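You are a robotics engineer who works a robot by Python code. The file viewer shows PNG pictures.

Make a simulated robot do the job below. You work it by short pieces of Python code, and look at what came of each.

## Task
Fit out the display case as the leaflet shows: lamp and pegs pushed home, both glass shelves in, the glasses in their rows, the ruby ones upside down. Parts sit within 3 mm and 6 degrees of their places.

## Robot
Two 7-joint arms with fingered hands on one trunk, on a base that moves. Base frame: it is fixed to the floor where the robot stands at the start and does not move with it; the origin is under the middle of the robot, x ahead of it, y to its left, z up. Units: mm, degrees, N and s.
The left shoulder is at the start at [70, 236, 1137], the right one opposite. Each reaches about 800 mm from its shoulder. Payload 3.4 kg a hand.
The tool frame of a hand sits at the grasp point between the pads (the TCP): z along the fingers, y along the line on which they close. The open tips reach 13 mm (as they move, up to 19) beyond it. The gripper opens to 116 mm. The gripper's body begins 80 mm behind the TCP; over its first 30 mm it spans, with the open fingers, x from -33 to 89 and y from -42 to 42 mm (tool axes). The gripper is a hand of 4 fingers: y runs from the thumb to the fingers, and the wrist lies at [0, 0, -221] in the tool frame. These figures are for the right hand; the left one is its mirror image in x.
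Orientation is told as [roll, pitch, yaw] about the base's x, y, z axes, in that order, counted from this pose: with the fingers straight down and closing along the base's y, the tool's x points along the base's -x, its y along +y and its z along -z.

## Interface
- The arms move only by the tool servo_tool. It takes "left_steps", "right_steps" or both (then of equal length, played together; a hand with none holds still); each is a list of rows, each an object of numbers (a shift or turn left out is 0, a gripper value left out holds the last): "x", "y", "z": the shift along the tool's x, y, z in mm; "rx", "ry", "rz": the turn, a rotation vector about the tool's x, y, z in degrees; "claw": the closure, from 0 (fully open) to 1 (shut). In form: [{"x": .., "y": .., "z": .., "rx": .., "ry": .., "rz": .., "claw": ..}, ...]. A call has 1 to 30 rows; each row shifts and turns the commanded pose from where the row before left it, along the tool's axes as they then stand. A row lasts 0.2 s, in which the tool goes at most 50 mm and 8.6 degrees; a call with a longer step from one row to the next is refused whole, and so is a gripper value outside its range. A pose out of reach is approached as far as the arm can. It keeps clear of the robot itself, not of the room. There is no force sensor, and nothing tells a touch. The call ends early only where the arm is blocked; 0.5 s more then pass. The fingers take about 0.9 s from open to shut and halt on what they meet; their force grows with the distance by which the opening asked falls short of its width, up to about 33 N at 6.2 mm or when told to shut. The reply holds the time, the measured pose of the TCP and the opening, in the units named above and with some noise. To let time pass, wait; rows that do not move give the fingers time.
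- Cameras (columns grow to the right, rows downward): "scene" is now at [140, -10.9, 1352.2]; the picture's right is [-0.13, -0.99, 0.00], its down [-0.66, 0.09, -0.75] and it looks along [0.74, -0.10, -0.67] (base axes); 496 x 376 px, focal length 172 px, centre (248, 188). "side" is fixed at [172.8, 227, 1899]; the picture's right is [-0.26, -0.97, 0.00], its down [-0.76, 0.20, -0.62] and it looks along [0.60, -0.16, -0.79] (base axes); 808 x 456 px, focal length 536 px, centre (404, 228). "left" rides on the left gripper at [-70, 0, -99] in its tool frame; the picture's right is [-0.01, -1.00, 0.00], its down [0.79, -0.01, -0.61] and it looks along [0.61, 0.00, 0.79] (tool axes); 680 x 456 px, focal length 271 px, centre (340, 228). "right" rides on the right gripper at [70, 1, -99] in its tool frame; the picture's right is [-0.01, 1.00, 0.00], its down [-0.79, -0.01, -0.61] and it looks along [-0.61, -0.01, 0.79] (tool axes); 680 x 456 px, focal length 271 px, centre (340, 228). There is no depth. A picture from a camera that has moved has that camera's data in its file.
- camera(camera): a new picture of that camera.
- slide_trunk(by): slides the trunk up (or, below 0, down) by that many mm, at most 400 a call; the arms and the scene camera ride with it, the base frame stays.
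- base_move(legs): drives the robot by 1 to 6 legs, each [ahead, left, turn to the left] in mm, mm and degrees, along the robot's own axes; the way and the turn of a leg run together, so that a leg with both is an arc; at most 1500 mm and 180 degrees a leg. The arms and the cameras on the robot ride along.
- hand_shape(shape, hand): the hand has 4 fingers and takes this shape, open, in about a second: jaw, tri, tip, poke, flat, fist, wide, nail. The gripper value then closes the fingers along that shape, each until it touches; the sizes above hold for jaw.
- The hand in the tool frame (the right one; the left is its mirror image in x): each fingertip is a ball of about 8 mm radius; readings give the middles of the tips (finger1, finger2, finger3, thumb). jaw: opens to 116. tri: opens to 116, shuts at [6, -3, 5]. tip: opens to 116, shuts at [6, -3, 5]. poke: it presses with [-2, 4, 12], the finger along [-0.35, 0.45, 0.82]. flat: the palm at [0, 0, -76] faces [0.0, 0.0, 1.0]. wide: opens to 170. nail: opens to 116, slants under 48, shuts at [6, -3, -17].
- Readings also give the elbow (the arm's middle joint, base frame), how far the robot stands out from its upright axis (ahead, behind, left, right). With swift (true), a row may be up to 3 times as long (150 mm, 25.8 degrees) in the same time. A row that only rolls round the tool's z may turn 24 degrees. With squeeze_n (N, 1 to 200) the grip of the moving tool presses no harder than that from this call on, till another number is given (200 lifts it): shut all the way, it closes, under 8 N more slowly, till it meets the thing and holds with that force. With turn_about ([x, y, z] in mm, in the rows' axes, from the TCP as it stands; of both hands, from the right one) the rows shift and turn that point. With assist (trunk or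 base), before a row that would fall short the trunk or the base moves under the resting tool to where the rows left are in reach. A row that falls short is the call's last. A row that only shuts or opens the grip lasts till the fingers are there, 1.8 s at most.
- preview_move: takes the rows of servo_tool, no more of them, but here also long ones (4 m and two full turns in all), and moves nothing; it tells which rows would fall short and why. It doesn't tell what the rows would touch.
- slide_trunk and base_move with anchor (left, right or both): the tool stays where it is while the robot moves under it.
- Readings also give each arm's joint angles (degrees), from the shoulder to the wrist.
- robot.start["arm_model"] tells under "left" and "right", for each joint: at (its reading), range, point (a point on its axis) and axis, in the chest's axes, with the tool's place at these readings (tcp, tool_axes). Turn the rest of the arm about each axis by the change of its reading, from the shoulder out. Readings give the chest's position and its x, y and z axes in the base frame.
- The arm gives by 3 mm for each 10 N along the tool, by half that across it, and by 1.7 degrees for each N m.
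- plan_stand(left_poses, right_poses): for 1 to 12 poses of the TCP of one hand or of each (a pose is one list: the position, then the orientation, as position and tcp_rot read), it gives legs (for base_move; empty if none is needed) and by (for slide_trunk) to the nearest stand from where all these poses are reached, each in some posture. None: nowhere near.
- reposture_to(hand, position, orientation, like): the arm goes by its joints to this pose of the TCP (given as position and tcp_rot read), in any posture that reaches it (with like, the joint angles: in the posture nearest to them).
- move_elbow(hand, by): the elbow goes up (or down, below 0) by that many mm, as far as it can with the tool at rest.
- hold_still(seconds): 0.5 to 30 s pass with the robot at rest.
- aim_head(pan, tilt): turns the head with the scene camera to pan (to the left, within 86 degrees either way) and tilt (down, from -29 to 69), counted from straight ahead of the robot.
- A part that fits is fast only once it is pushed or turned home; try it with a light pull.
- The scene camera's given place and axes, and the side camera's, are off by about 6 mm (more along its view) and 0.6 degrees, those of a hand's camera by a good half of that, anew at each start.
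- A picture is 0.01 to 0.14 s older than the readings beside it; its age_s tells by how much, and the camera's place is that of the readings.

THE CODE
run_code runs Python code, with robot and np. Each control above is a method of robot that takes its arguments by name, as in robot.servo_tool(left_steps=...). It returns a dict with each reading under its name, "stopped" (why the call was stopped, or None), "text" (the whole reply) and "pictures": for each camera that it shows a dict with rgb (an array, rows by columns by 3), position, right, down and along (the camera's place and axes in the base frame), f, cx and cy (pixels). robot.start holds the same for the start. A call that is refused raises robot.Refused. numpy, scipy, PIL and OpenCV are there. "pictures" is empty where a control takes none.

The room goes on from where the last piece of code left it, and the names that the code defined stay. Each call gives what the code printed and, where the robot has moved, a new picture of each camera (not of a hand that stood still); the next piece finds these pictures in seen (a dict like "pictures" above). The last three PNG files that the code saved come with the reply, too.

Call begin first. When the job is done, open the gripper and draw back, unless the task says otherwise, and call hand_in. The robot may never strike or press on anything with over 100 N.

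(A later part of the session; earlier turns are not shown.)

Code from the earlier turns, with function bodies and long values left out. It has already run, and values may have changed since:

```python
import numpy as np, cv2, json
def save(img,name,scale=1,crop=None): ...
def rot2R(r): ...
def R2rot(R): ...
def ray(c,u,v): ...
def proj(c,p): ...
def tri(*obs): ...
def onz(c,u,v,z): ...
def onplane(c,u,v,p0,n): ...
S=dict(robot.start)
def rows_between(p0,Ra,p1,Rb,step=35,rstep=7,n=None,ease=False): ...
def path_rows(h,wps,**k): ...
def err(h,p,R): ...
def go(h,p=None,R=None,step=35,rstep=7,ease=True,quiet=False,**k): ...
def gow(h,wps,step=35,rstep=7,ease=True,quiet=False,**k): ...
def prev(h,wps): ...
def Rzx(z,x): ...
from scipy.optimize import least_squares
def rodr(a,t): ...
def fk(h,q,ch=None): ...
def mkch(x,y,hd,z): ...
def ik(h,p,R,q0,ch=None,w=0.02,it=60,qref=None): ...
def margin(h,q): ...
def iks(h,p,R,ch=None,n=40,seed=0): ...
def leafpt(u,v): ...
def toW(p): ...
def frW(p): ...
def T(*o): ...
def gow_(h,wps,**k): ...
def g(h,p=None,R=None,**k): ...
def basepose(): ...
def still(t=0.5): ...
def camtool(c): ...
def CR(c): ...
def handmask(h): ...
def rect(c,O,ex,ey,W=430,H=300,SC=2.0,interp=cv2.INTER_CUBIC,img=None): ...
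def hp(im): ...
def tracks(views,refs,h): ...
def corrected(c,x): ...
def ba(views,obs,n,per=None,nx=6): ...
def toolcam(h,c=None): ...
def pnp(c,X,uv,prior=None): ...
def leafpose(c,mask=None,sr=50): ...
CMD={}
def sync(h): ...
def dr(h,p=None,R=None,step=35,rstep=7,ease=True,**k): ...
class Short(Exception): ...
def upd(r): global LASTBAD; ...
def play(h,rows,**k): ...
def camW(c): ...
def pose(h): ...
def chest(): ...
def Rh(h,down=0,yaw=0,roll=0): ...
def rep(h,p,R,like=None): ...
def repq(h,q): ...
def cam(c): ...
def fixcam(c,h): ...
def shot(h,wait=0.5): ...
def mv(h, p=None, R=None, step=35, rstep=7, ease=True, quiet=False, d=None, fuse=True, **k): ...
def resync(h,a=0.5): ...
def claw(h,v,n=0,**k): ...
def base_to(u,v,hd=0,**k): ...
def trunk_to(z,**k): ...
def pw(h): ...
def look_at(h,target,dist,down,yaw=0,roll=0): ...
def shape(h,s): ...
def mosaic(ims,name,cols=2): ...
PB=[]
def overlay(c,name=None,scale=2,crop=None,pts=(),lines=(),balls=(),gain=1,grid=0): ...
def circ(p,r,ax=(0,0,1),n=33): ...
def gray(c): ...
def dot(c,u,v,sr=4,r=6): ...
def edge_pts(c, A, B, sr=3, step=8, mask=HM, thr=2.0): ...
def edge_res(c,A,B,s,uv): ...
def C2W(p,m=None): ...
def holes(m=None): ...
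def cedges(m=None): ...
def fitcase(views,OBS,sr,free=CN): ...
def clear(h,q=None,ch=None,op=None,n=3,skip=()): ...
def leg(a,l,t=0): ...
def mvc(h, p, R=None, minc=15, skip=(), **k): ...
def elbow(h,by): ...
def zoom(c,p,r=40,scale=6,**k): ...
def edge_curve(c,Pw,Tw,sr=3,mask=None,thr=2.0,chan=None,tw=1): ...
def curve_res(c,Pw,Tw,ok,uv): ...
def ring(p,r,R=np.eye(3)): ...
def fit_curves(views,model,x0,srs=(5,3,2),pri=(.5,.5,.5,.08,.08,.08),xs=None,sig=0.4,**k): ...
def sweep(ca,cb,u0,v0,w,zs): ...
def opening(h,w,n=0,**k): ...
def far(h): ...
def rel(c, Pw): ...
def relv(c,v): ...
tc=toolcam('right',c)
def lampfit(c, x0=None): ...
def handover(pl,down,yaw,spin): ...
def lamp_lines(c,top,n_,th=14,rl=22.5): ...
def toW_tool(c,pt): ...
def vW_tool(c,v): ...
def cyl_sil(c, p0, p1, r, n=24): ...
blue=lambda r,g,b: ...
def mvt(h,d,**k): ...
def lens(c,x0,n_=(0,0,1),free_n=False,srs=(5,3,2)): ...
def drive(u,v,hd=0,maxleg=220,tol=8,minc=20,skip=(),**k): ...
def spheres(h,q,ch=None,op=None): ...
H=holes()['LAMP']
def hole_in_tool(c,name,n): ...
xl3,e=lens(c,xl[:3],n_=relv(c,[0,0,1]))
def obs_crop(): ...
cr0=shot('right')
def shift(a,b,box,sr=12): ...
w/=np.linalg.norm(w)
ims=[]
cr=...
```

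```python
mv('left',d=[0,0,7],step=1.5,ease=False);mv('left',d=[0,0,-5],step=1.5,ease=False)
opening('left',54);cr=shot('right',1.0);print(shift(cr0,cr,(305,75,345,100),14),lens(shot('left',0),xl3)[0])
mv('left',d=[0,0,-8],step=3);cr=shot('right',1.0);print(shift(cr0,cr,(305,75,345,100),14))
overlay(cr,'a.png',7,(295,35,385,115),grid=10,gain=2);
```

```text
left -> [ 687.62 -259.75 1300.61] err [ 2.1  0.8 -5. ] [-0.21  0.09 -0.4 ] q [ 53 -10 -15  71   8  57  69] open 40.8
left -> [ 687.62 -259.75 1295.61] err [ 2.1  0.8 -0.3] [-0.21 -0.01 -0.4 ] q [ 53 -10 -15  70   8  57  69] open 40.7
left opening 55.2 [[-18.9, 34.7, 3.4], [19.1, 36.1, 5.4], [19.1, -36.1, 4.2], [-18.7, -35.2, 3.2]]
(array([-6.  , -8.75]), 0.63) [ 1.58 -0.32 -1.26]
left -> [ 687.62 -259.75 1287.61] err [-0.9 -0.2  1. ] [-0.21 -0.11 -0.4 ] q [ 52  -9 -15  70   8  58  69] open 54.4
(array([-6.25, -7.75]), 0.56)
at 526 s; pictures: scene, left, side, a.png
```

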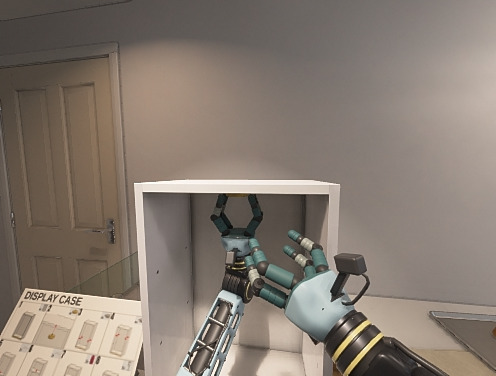

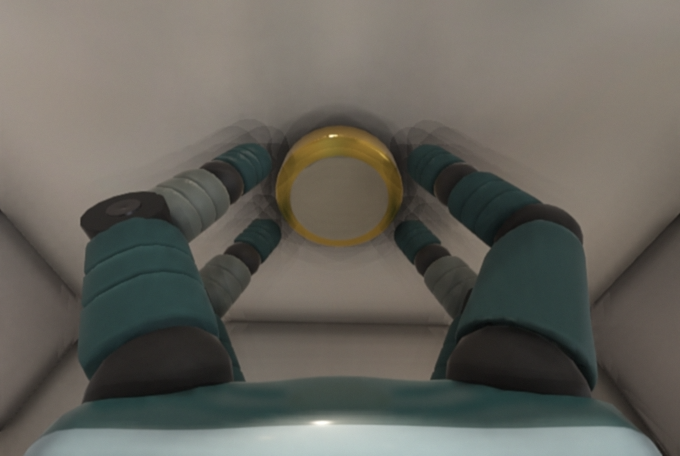

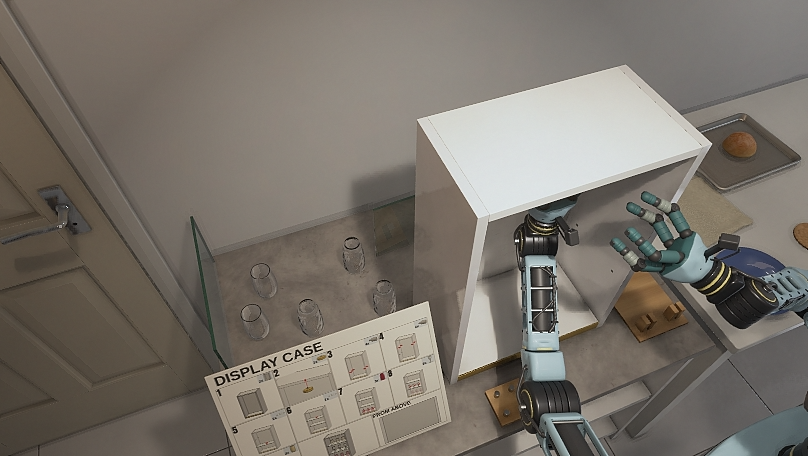

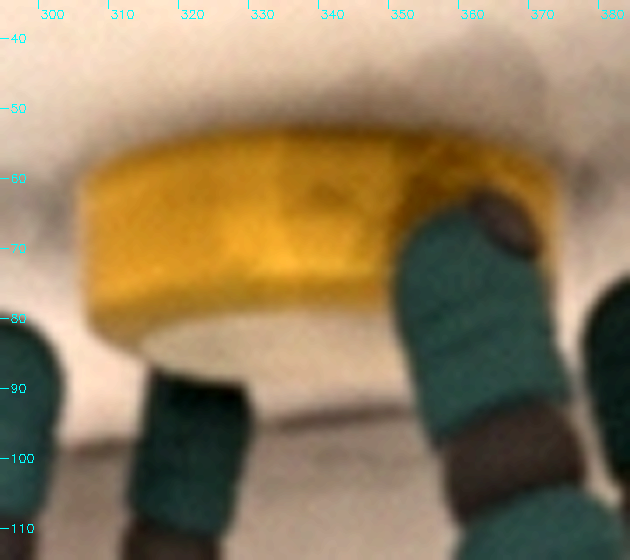

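```python
mv('left',d=[0,0,-60],step=20)
mvc('right',[560,-375,1205],Rh('right',-10,38),step=15)
mvc('left',[500,-200,1150],Rh('left',-70),step=30)
tc=toolcam('right')
for n_,uv in dict(kn1=(213,222),kn2=(485,225),dip1=(277,188),dip2=(403,188),tip1=(304,173),tip2=(375,173),base1=(185,372),base2=(495,372)).items(): print(n_,onplane(tc,*uv,[19,0,0],np.array([1.,0,0])))
def fingers(p,R,op,sx=1):
    yt=op/2+8;o=[]
    for x in(-19,19):
        for s in(-1,1):
            a=np.array([x,s*yt,5.]);k=np.array([x,s*(39+0.3*(yt-14)),-30.])
            for t in np.linspace(0,1,12): o.append((*(p+R@(a+(k-a)*t)),8+2.5*t))
    return np.array(o)
PEG={(i,j):np.array([489.3+43.7*i,-142.1-35.5*j]) for i in(0,1) for j in range(4)}
def pegclear(key,others,down,yaw,op=19,hz=9.5):
    R=Rh('right',down,yaw);p=np.r_[PEG[key],755.8+hz]-R@far('right');F=fingers(p,R,op);best=99
    for k in others:
        dr_=np.maximum(0,np.linalg.norm(F[:,:2]-PEG[k],axis=1)-6);dz=np.maximum(0,F[:,2]-770.5);best=min(best,(np.hypot(dr_,dz)-F[:,3]).min())
    return best
for order in([(0,3),(0,2),(0,1),(0,0),(1,3),(1,2),(1,1),(1,0)],):
  for down in(25,30,40):
    print('down',down)
    for i,k in enumerate(order[:-1]): print(k,[round(pegclear(k,order[i+1:],down,y),1) for y in(-30,-15,0,15,30,45,60,75)])
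```

```text
left -> [ 687.62 -259.75 1227.61] err [-0.  -1.   0.2] [-0.21 -0.11 -0.4 ] q [ 46  -8 -17  68   8  66  70] open 54.4
Traceback (most recent call last):
  File "code65", line 3, in <module>
    mvc('right',[560,-375,1205],Rh('right',-10,38),step=15)
    ~~~^^^^^^^^^^^^^^^^^^^^^^^^^^^^^^^^^^^^^^^^^^^^^^^^^^^^
  File "code39", line 8, in mvc
    if e>3: raise Short('my model: out of reach at %.1f q %s'%(s,q.round()))
            ^^^^^^^^^^^^^^^^^^^^^^^^^^^^^^^^^^^^^^^^^^^^^^^^^^^^^^^^^^^^^^^^
Short: my model: out of reach at 0.6 q [ 72.  46. -53. 143.  12. -55. 159.]
at 527 s; pictures: scene, left, side
```

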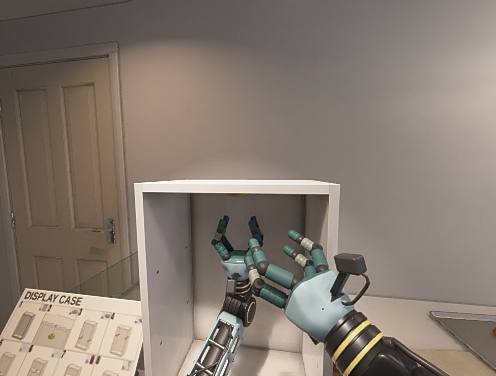

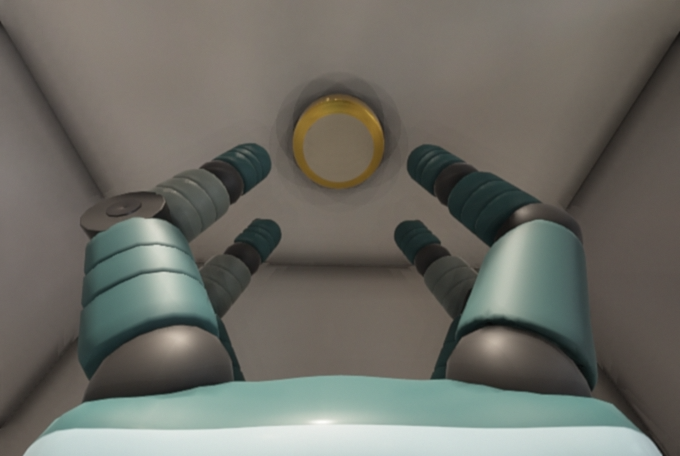

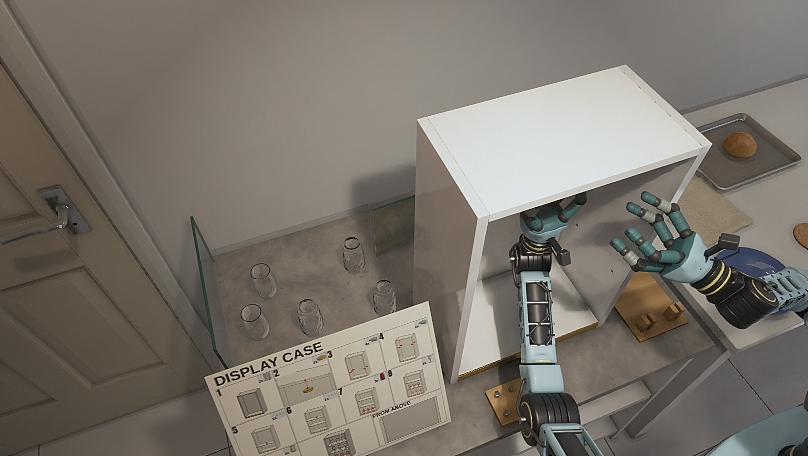

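```python
drive(-120,-350,minc=15)
tc=toolcam('right')
for n_,uv in dict(kn1=(213,222),kn2=(485,225),dip1=(277,188),dip2=(403,188),tip1=(304,173),tip2=(375,173),base1=(185,372),base2=(495,372)).items(): print(n_,onplane(tc,*uv,[19,0,0],np.array([1.,0,0])))
def fingers(p,R,op,sx=1):
    yt=op/2+8;o=[]
    for x in(-19,19):
        for s in(-1,1):
            a=np.array([x,s*yt,5.]);k=np.array([x,s*(39+0.3*(yt-14)),-30.])
            for t in np.linspace(0,1,12): o.append((*(p+R@(a+(k-a)*t)),8+2.5*t))
    return np.array(o)
PEG={(i,j):np.array([489.3+43.7*i,-142.1-35.5*j]) for i in(0,1) for j in range(4)}
def pegclear(key,others,down,yaw,op=19,hz=9.5):
    R=Rh('right',down,yaw);p=np.r_[PEG[key],755.8+hz]-R@far('right');F=fingers(p,R,op);best=99
    for k in others:
        dr_=np.maximum(0,np.linalg.norm(F[:,:2]-PEG[k],axis=1)-6);dz=np.maximum(0,F[:,2]-770.5);best=min(best,(np.hypot(dr_,dz)-F[:,3]).min())
    return float(best)
for order in([(0,3),(0,2),(0,1),(0,0),(1,3),(1,2),(1,1),(1,0)],):
  for down in(25,30,40):
    print('down',down)
    for i,k in enumerate(order[:-1]): print(k,[round(pegclear(k,order[i+1:],down,y),1) for y in(-30,-15,0,15,30,45,60,75)])
```

```text
base [-119.  -347.6   -0.3] legs 2 t 531.1 clear (37, 'finger', 'caseR', 'right')
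kn1 [ 19.   -40.03 -31.02]
kn2 [ 19.    47.17 -32.54]
dip1 [ 19.   -23.49  -8.78]
dip2 [19.   25.38 -8.86]
tip1 [ 19.   -14.44   4.1 ]
tip2 [19.   15.77  4.01]
base1 [ 19.   -27.35 -78.11]
base2 [ 19.    30.37 -77.76]
down 25
(0, 3) [-7.6, -6.3, -0.0, 4.8, 8.1, 12.2, 15.9, 12.3]
(0, 2) [-7.6, -6.3, -0.0, 4.8, 8.1, 12.2, 10.9, 1.7]
(0, 1) [-7.6, -6.3, -0.0, 4.8, 8.1, 12.2, 10.9, 1.7]
(0, 0) [24.1, 27.9, 31.6, 27.9, 24.1, 19.6, 10.9, 1.7]
(1, 3) [-7.6, -6.3, -0.0, 4.8, 8.1, 12.2, 16.7, 21.3]
(1, 2) [-7.6, -6.3, -0.0, 4.8, 8.1, 12.2, 16.7, 21.3]
(1, 1) [-7.6, -6.3, -0.0, 4.8, 8.1, 12.2, 16.7, 21.3]
down 30
(0, 3) [-6.4, -5.9, -0.2, 4.7, 8.1, 12.2, 15.9, 12.1]
(0, 2) [-6.4, -5.9, -0.2, 4.7, 8.1, 12.2, 11.0, 3.2]
(0, 1) [-6.4, -5.9, -0.2, 4.7, 8.1, 12.2, 11.0, 3.2]
(0, 0) [22.8, 25.1, 28.8, 25.1, 22.8, 19.4, 11.0, 3.2]
(1, 3) [-6.4, -5.9, -0.2, 4.7, 8.1, 12.2, 16.7, 21.3]
(1, 2) [-6.4, -5.9, -0.2, 4.7, 8.1, 12.2, 16.7, 21.3]
(1, 1) [-6.4, -5.9, -0.2, 4.7, 8.1, 12.2, 16.7, 21.3]
down 40
(0, 3) [-4.3, -4.9, -0.7, 4.5, 8.1, 12.2, 15.9, 11.6]
(0, 2) [-4.3, -4.9, -0.7, 4.5, 8.1, 12.2, 11.5, 6.2]
(0, 1) [-4.3, -4.9, -0.7, 4.5, 8.1, 12.2, 11.5, 6.2]
(0, 0) [17.2, 19.1, 23.2, 19.1, 17.2, 17.5, 11.5, 6.2]
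(1, 3) [-4.3, -4.9, -0.7, 4.5, 8.1, 12.2, 15.9, 16.9]
(1, 2) [-4.3, -4.9, -0.7, 4.5, 8.1, 12.2, 15.9, 16.9]
(1, 1) [-4.3, -4.9, -0.7, 4.5, 8.1, 12.2, 15.9, 16.9]
at 531 s; pictures: scene, right, left, side
```

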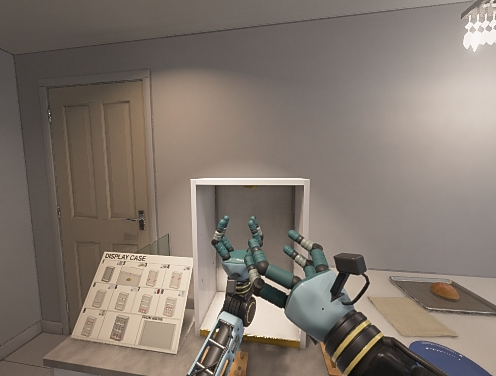

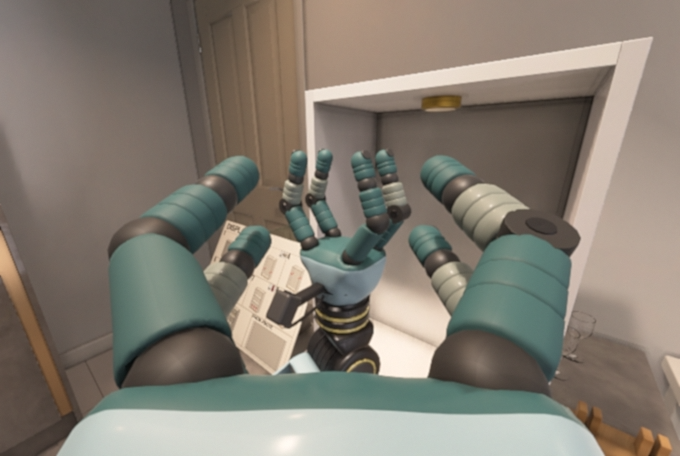

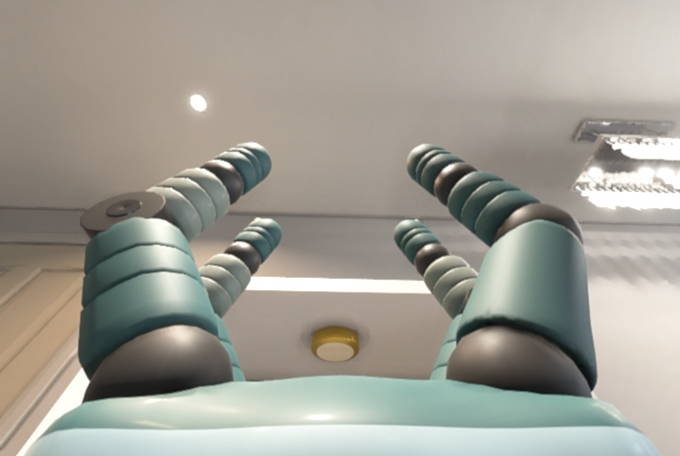

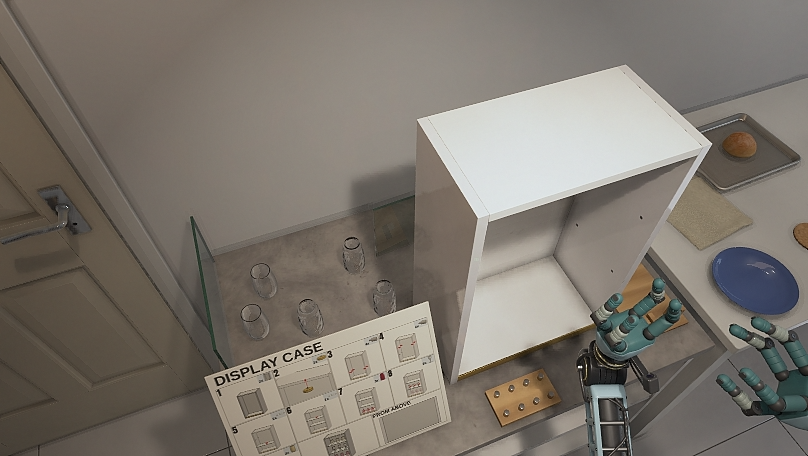

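```python
drive(-220,-350)
mv('left',d=[-20,200,-100],R=Rh('left',-40,0),step=30)
q,e=ik('right',[330,-480,980],Rh('right',25,20),[10,20,-20,110,20,-50,100]);print(q,e);repq('right',q)
ch=chest();q,e=ik('left',ch[0]+[400,170,-60],Rh('left',0,-60),[10,40,-20,120,60,-30,60]);print(q,e)
if e<1: repq('left',q)
trunk_to(1150)
mv('right',ch[0]*[1,1,0]+[440,-170,930],Rh('right',30,30))
drive(-100,-95);drive(55,-95)
upd(robot.aim_head(pan=-15,tilt=45))
```

```text
base [-215.7 -348.8    0.1] legs 1 t 532.9 clear (159, 'tip', 'caseT', 'left')
left -> [ 321.22  -60.4  1127.  ] err [-0.6 -0.6  1.4] [ 0.13  0.   -0.05] q [  5  10   7 126  25  -1  77] open 54.4
[ 23.75  20.63 -16.57 130.99  20.88 -79.49 104.96] 0.0002927114197141819
right at [ 330.39 -479.08  979.1 ] err [ 0.4  0.9 -0.9] [ 0.15 -0.16  0.18] q [57.6, 58.3, -56.1, 131.4, 31.6, -60.3, 144.1]
[-26.79  50.11  27.36 137.98 124.78 -41.52  33.68] 0.0016336335156947666
left at [ 184.13 -182.42 1014.2 ] err [ 0.7  0.  -0.4] [0.  0.1 0.1] q [-33.5, 56.5, 30.8, 138.4, 133.6, -36.0, 26.9]
chest [-216.7  -352.53 1149.2 ]
!! right hand out of reach, approached as far as the arm can : row 6 (row 6: joint 4 at its end (1 is at the shoulder); short by 11.0 mm and 1.0 degrees)
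right now at W [ 236.58 -517.11  946.2 ] q [37.3, 82.9, -60.0, 143.9, 17.6, -36.8, 151.8]
Traceback (most recent call last):
  File "code67", line 8, in <module>
    mv('right',ch[0]*[1,1,0]+[440,-170,930],Rh('right',30,30))
    ~~^^^^^^^^^^^^^^^^^^^^^^^^^^^^^^^^^^^^^^^^^^^^^^^^^^^^^^^^
  File "code23", line 37, in mv
    r=play(h,rows_between(p0,Ra,p,R,step,rstep,ease=ease),**k);CMD[h]=(p,R)
  File "code22", line 17, in play
    sync(h);print(h,'now at W',pw(h),'q',S[h+'_joint angles']);raise Short(LASTBAD)
                                                               ^^^^^^^^^^^^^^^^^^^^
Short: right hand out of reach, approached as far as the arm can
at 544 s; pictures: scene, right, left, side
```

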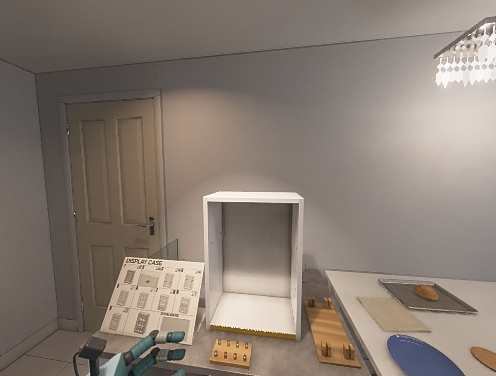

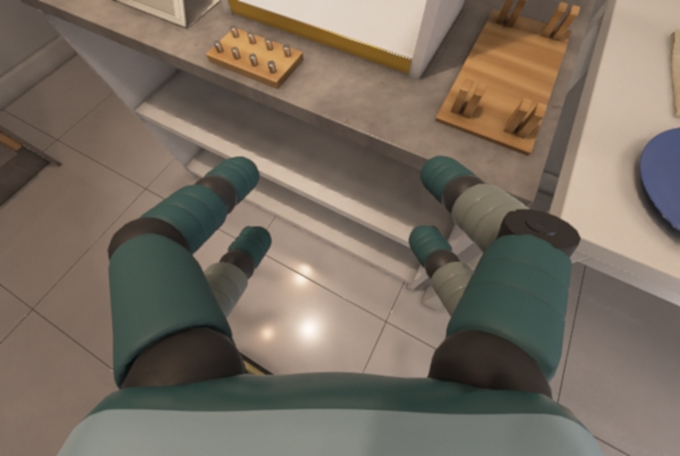

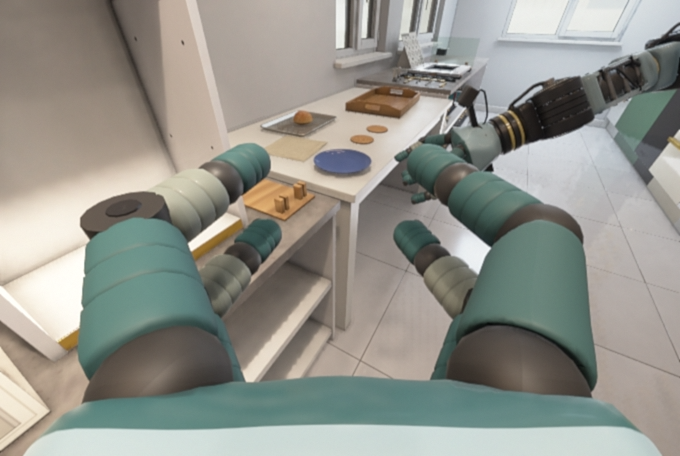

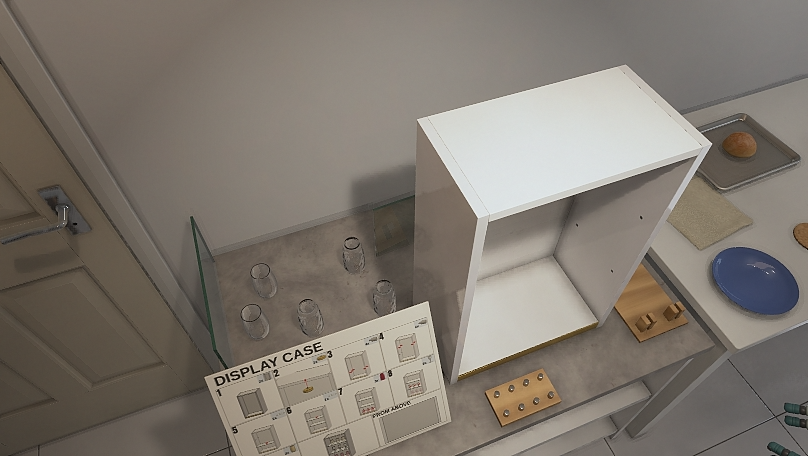

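```python
ch=chest()
mv('right',ch[0]*[1,1,0]+[490,-170,880],Rh('right',30,30))
drive(-100,-95);drive(40,-95)
upd(robot.aim_head(pan=-15,tilt=45))
print(pw('left'),pw('right'),clear('left'),clear('right'))
PV=[]
for p,R in[([490,-240,830],Rh('right',15,40)),([480,-210,830],Rh('right',15,0)),([500,-230,815],Rh('right',30,40))]:
    mvc('right',p,R);PV.append(shot('right'))
def peglines(k,r=6,z0=755.8,z1=770.4): return [circ([*PEG[k],z0],r),circ([*PEG[k],z1],r)]
mosaic([zoom(c,[*PEG[k],763],22,10,lines=peglines(k)) for k in[(0,3),(1,2)] for c in PV],'a.png',3)
```

```text
right -> [ 272.61 -522.36  880.  ] err [-0.3 -0.4  2. ] [-0.29 -0.4   0.22] q [ 33  74 -63 129  11 -29 148] open 69.9
base [-96.3 -95.7   0. ] legs 2 t 549.2 clear (111, 'tip', 'block', 'right')
base [ 35.6 -92.8   0.2] legs 1 t 551.2 clear (84, 'tip', 'block', 'right')
[ 440.62   72.29 1090.  ] [ 527.48 -267.73  879.6 ] [(177, 'tip', 'leaf7'), (177, 'tip', 'leaf8'), (181, 'tip', 'leaf9')] [(84, 'tip', 'block'), (99, 'tip', 'caseB'), (113, 'tip', 'table')]
right -> [ 490. -240.  830.] err [ 1.9  0.9 -0.6] [-0.1  -0.08  0.02] q [-11  57 -30 118 -36  -1 165] open 69.9
   clear [(32, 'tip', 'block'), (61, 'tip', 'table'), (80, 'tip', 'caseB')] elbow [  97. -554.  983.]
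right -> [ 480. -210.  830.] err [ 1.6  0.7 -1.1] [-0.08  0.2  -0.09] q [-27   9 -29 122 -62 -35 149] open 69.9
   clear [(31, 'tip', 'block'), (60, 'tip', 'table'), (116, 'tip', 'caseB')] elbow [   4. -362.  891.]
right -> [ 500. -230.  815.] err [1.2 0.4 0.3] [ 0.2  -0.09 -0.23] q [ 10  62 -47 121  20 -20 121] open 69.9
   clear [(17, 'tip', 'block'), (46, 'tip', 'table'), (71, 'tip', 'caseB')] elbow [ 149. -565. 1008.]
at 561 s; pictures: scene, right, left, side, a.png
```

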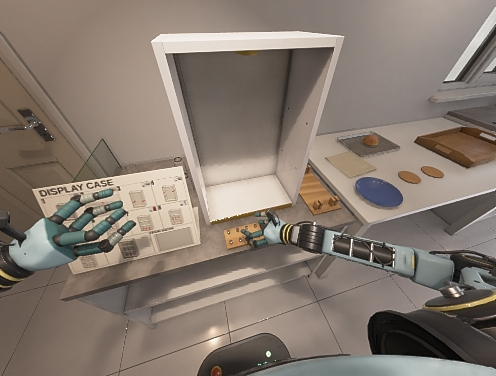

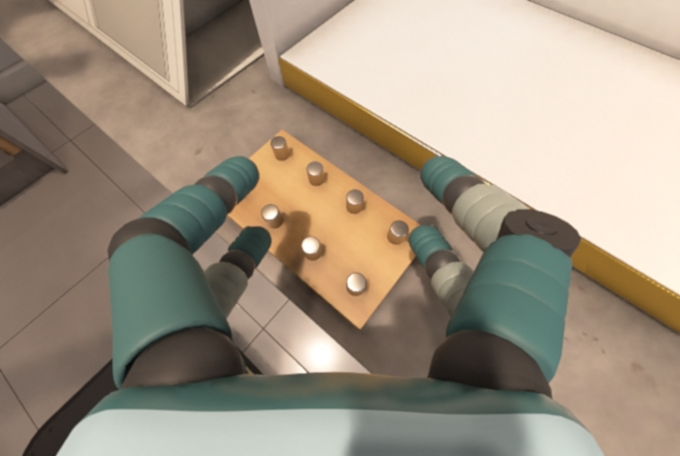

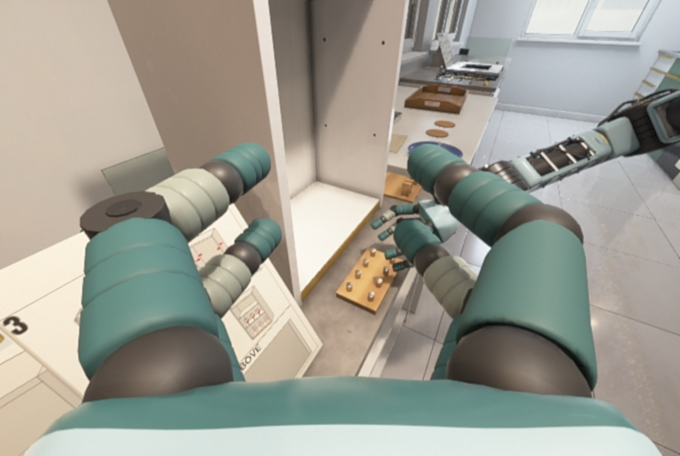

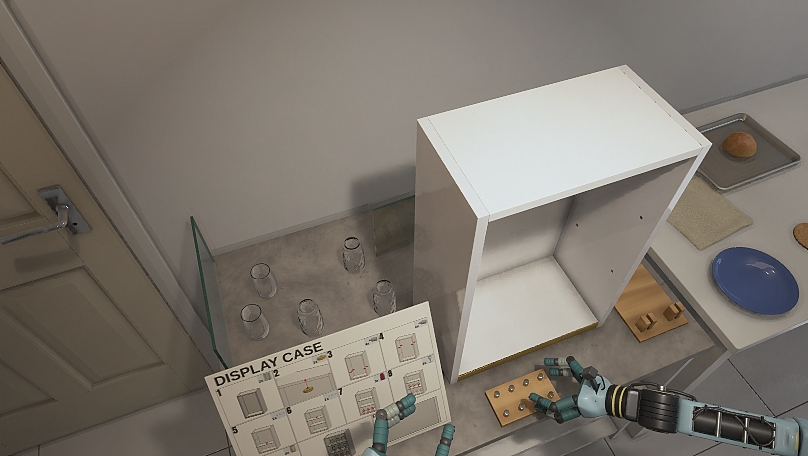

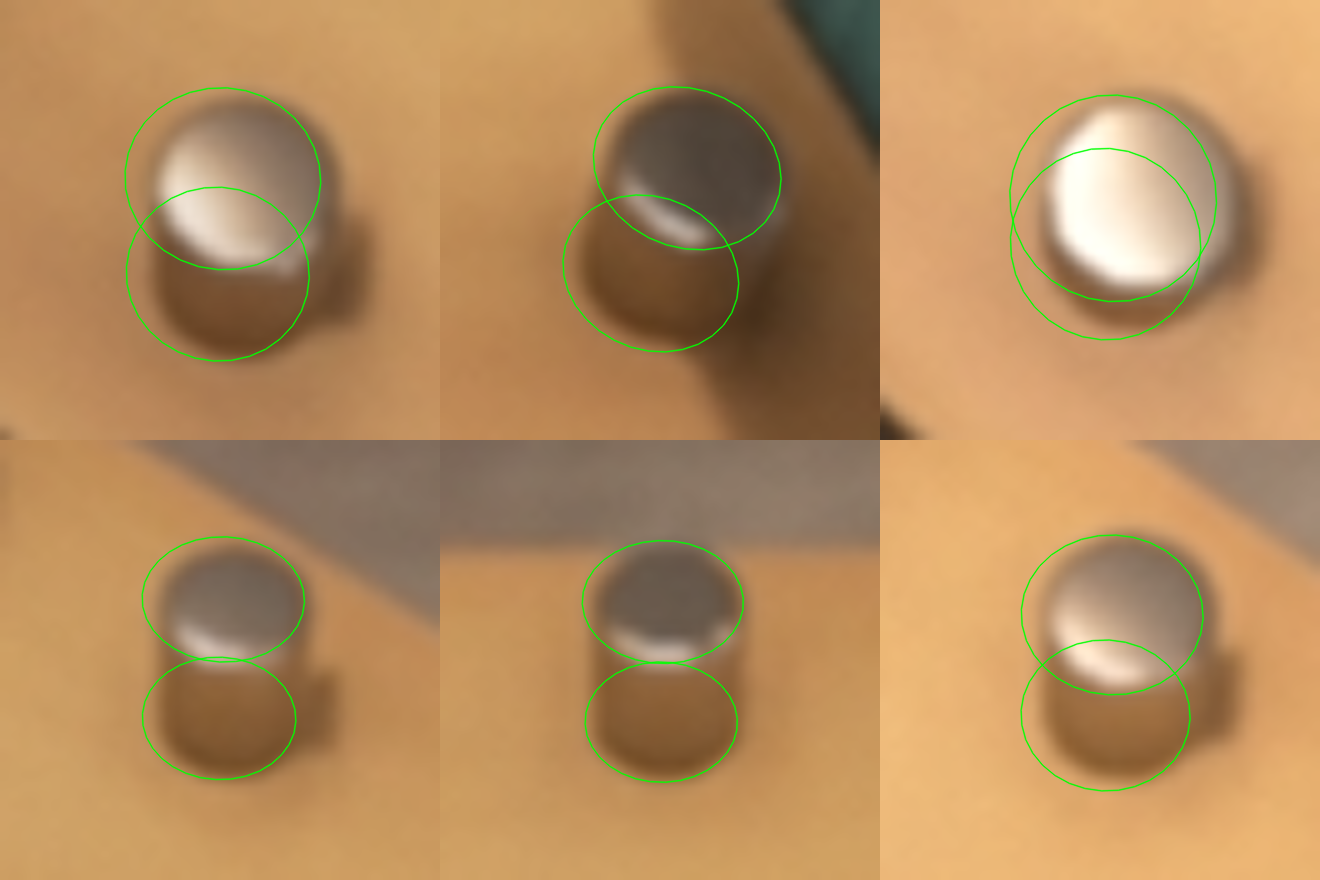

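```python
BP=np.array([511.2,-195.5,0.3,755.8,39.7,70.7,21.85,35.5,5.8,14.5])  # cu,cv,yaw,ztop,half u,half v,peg du,peg dv,r,h
def pegxy(k,b=None):
    b=BP if b is None else b;a=np.radians(b[2]);x=b[6]*(2*k[0]-1);y=b[7]*(1.5-k[1])
    return np.array([b[0]+x*np.cos(a)-y*np.sin(a),b[1]+x*np.sin(a)+y*np.cos(a),b[3]])
LEFT=[(i,j) for i in(0,1) for j in range(4)]
def blockmodel(b,c,keys=None):
    a=np.radians(b[2]);R=rodr(np.array([0,0,1.]),a);C=[np.array([b[0],b[1],b[3]])+R@[sx*b[4],sy*b[5],0] for sx,sy in[(1,1),(1,-1),(-1,-1),(-1,1)]];Ps=[];Ts=[]
    for i in range(4):
        A,B=C[i],C[(i+1)%4];s=np.linspace(0.04,0.96,30 if i%2==0 else 18);Ps.append(A+s[:,None]*(B-A));Ts.append(np.tile((B-A)/np.linalg.norm(B-A),(len(s),1)))
    for k in(LEFT if keys is None else keys):
        p=pegxy(k,b);P_,T_=cyl_sil(c,p,p+[0,0,b[9]-0.5],b[8],n=8);Ps.append(P_);Ts.append(T_)
    return np.vstack(Ps),np.vstack(Ts)
def tealmask(c):
    a=c['rgb'].astype(int);m=((a[...,1]>a[...,0]+3)).astype(np.uint8);m=cv2.morphologyEx(m,cv2.MORPH_OPEN,np.ones((3,3),np.uint8));m=cv2.morphologyEx(m,cv2.MORPH_CLOSE,np.ones((31,31),np.uint8)&cv2.getStructuringElement(cv2.MORPH_ELLIPSE,(31,31)))
    return 255-255*cv2.dilate(m,np.ones((7,7),np.uint8))
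def fingermask(c,pad=2.5):
    tc=toolcam(c['h']);m=np.full((456,680),255,np.uint8);m[365:]=0
    for t in c['tips']:
        t=np.array(t);s=np.sign(t[1]);k=np.array([t[0],s*(43+0.3*(abs(t[1])-14)),-31.]);b=np.array([t[0],s*29,-78.])
        for A,B,r0,r1 in[(t,k,8,12),(k,b,13,14)]:
            for u in np.linspace(0,1,14):
                p=A+(B-A)*u;z=(p-tc['position'])@tc['along'];uv=proj(tc,p);cv2.circle(m,(int(uv[0]),int(uv[1])),int((r0+(r1-r0)*u+pad)*271/z*1.05),0,-1)
    return m
_shot=shot
def shot(h,wait=0.5):
    c=_shot(h,wait)
    if h in('left','right'):c['tips']=S[h+'_fingertips']
    return c
for c in PV:c['tips']=S['right_fingertips']
for c in PB:c['tips']=robot.start['right_fingertips']
def fit_curves(views,model,x0,srs=(5,3,2),pri=(.5,.5,.5,.08,.08,.08),xs=None,sig=0.4,masks=None,**k):
    x=np.array(x0,float);nf=len(x);dx=np.zeros((len(views),6))
    for sr in srs:
        E=[edge_curve(corrected(c,d),*model(x,c),sr=sr,mask=None if masks is None else masks[i],**k) for i,(c,d) in enumerate(zip(views,dx))]
        def res(y):
            r=[curve_res(corrected(c,y[nf+6*i:nf+6*i+6]),*model(y[:nf],c),*E[i])/sig for i,c in enumerate(views)]
            if xs is not None:r.append((y[:nf]-x0)/np.array(xs))
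            return np.concatenate(r+[(y[nf:].reshape(-1,6)/pri).ravel()*3])
        s=least_squares(res,np.r_[x,dx.ravel()],loss='cauchy',max_nfev=25);x=s.x[:nf];dx=s.x[nf:].reshape(-1,6)
    return x,dx,float(np.median(abs(s.fun))*sig)
views=PV+PB
x,dx,e=fit_curves(views,blockmodel,BP,srs=(4,2.5,1.5),masks=[fingermask(c) for c in views]);print(x,e);print(dx)
BP=x
mosaic([overlay(corrected(views[i],dx[i]),None,3,(210,110,460,340),pts=blockmodel(BP,views[i])[0][::2]) for i in(0,2)],'a.png')
```

```text
[ 512.21 -195.56    0.36  754.19   40.07   71.91   21.96   35.95    5.72   14.94] 0.1059250549003401
[[-0.02  0.03 -0.11  0.    0.01  0.01]
 [-0.14 -0.19  0.07 -0.   -0.01 -0.03]
 [-0.22  0.33  0.48 -0.   -0.    0.01]
 [-0.59 -0.36  0.04  0.   -0.    0.01]
 [ 0.08  0.12 -0.02 -0.22  0.01  0.  ]
 [ 0.03 -0.01 -0.32  0.26  0.21 -0.02]
 [ 0.   -0.01 -0.11  0.01  0.   -0.01]
 [-0.01 -0.82  0.16  0.   -0.    0.  ]]
at 561 s; pictures: a.png
```

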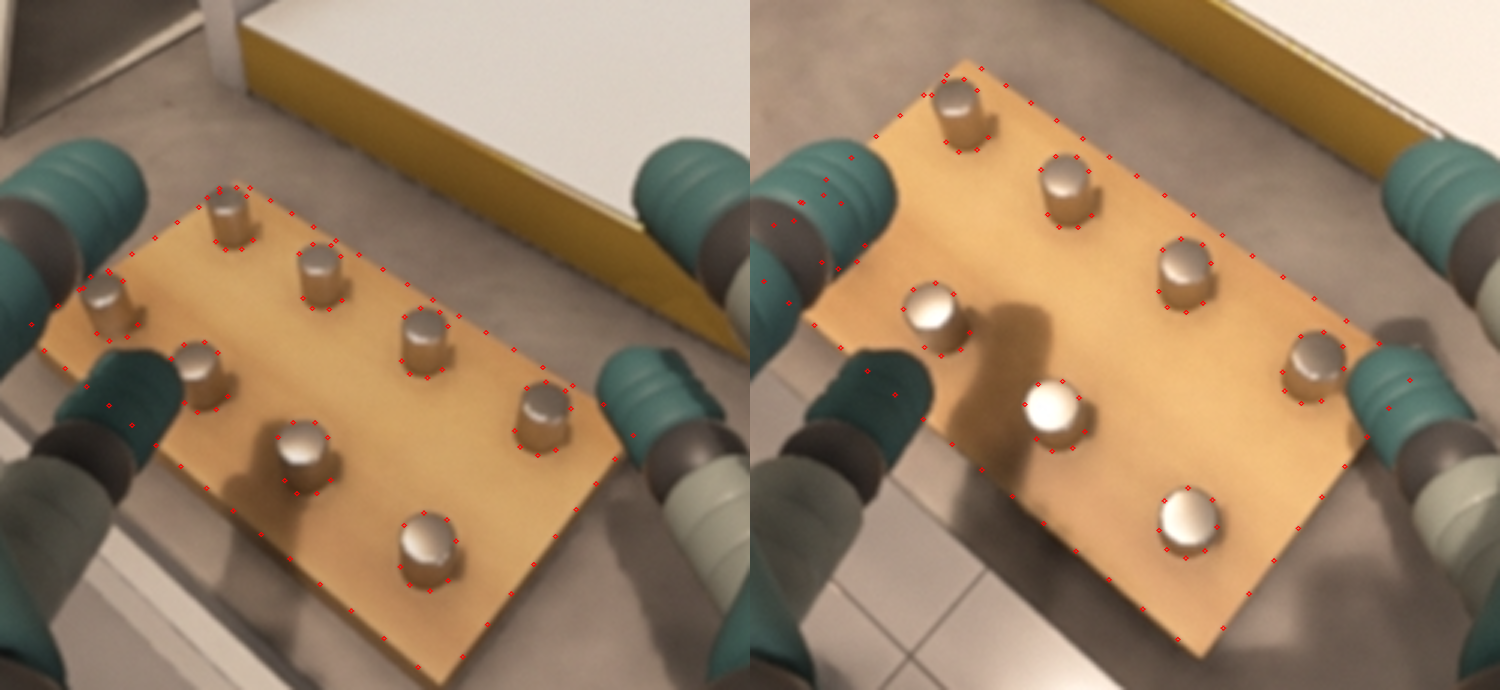

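```python
def blockpose(c,srs=(4,2.5,1.5)):
    x,dx,e=fit_curves([c],lambda x,c_:blockmodel(BP,c_),[],srs=srs,pri=(3,3,3,.25,.25,.25),masks=[fingermask(c)]);return corrected(c,dx[0]),dx[0],e
HZ=10.0;PDOWN=30
def peg_approach(k,yaw=40):
    h='right';R=Rh(h,PDOWN,yaw);tp=pegxy(k)+[0,0,HZ]
    mvc(h,tp+[0,0,45]-R@far(h),R,quiet=True)
    if abs(S['right_opening']-24)>2: opening(h,24)
    mv(h,d=[0,0,-27],step=12,quiet=True)
    for it,up in enumerate((6,0,0,0)):
        c,dx,e=blockpose(shot(h));pt=rel(c,tp);d=CMD[h][1]@(pt-far(h))+[0,0,up];print('peg in tool',pt,'move',d,'fit',round(e,2),dx)
        if it>=2 and np.linalg.norm(d)<0.55: break
        if it==3:break
        mv(h,d=d,step=5,quiet=True,ease=np.linalg.norm(d)>3)
    return c
c=peg_approach((0,3))
overlay(c,'a.png',6,(270,140,410,300),pts=blockmodel(BP,c)[0][::2],balls=[(toW_tool(c,t),8) for t in c['tips']]);
```

```text
right opening 22.9 [[18.9, 19.2, 4.8], [-17.9, 19.4, 5.3], [-18.3, -19.3, 4.6], [19.3, -20.6, 4.4]]
peg in tool [-35.92   0.59  11.64] move [ -1.69  -2.19 -11.97] fit 0.1 [ 0.09  0.25 -0.67  0.08  0.13  0.07]
peg in tool [-23.78  -1.15   8.37] move [-0.33  1.22 -5.82] fit 0.09 [-0.7  -0.34 -0.43  0.13  0.08 -0.03]
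peg in tool [-19.21   0.96   6.03] move [ 1.22 -0.23 -0.7 ] fit 0.11 [-0.98  0.06 -0.31  0.09  0.08  0.08]
peg in tool [-19.18   0.2    4.52] move [-0.26 -0.48  0.08] fit 0.1 [-0.14  1.1   0.37  0.18  0.07 -0.11]
at 570 s; pictures: scene, right, side, a.png
```

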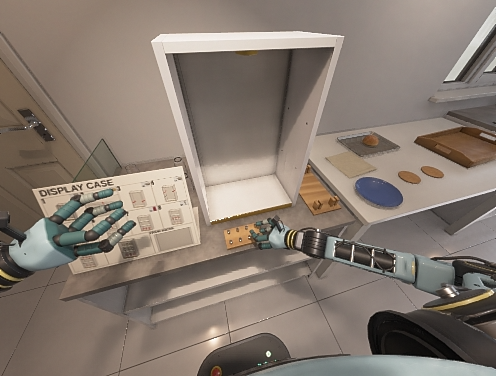

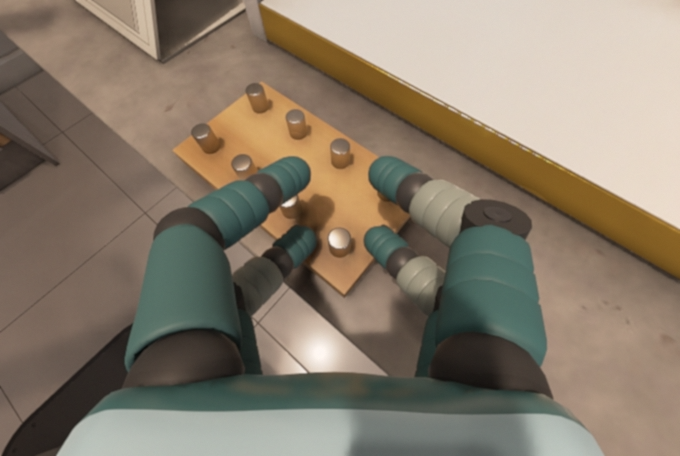

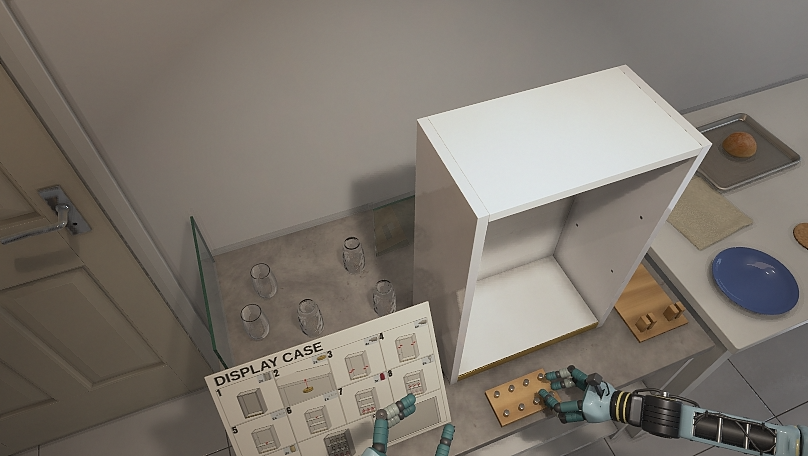

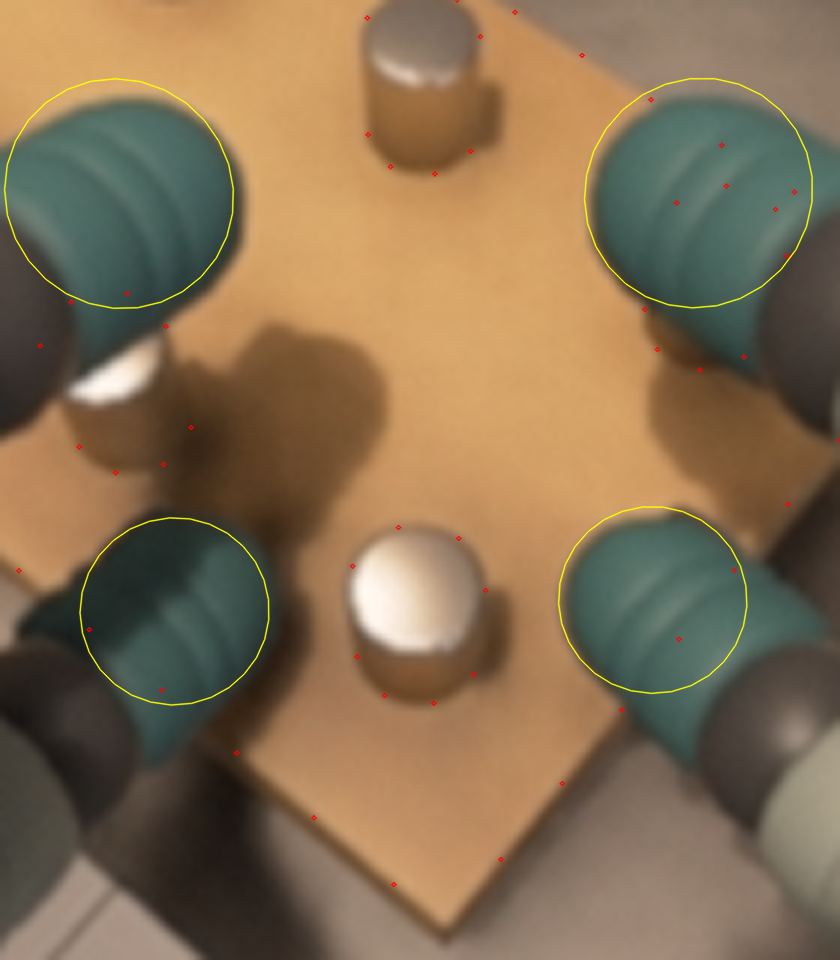

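```python
cg0=c
opening('right',16);opening('right',3,squeeze_n=25);still(1.0);print(S['right_fingertips'])
cg1,dx,e=blockpose(shot('right'));print('peg in tool',rel(cg1,pegxy((0,3))+[0,0,HZ]),relv(cg1,[0,0,-1]),e)
mv('right',d=[0,0,14],step=3);cg2=shot('right')
mv('right',d=[0,0,30],step=10);cg3=shot('right');print(S['right_fingertips'])
mosaic([overlay(k,None,8,(300,200,380,280)) for k in(cg0,cg1,cg2,cg3)],'a.png')
```

```text
right opening 14.8 [[18.3, 15.6, 4.2], [-19.2, 16.5, 4.8], [-19.0, -16.6, 5.4], [18.6, -13.9, 4.3]]
right opening 8.0 [[18.6, 3.0, 0.9], [-18.2, 10.0, 4.4], [-19.1, -10.8, 4.0], [19.2, -6.1, 1.6]]
[[18.6, 3.0, 0.9], [-18.2, 10.0, 4.4], [-19.1, -10.8, 4.0], [19.6, -6.1, 0.8]]
peg in tool [-19.3    0.07   4.51] [-0.87  0.    0.5 ] 0.11122938972064389
right -> [ 493.73 -247.5   796.66] err [ 1.5 -0.1 -1.8] [ 0.2  -0.09 -0.23] q [  8  64 -48 119  16 -15 124] open 8.9
right -> [ 493.73 -247.5   826.66] err [1.6 0.8 0.6] [ 0.14 -0.01 -0.23] q [ 10  68 -47 124  20 -18 125] open 8.9
[[18.6, 3.0, 0.9], [-18.2, 10.0, 4.4], [-19.1, -10.8, 4.0], [19.6, -6.1, 0.8]]
at 578 s; pictures: scene, right, side, a.png
```

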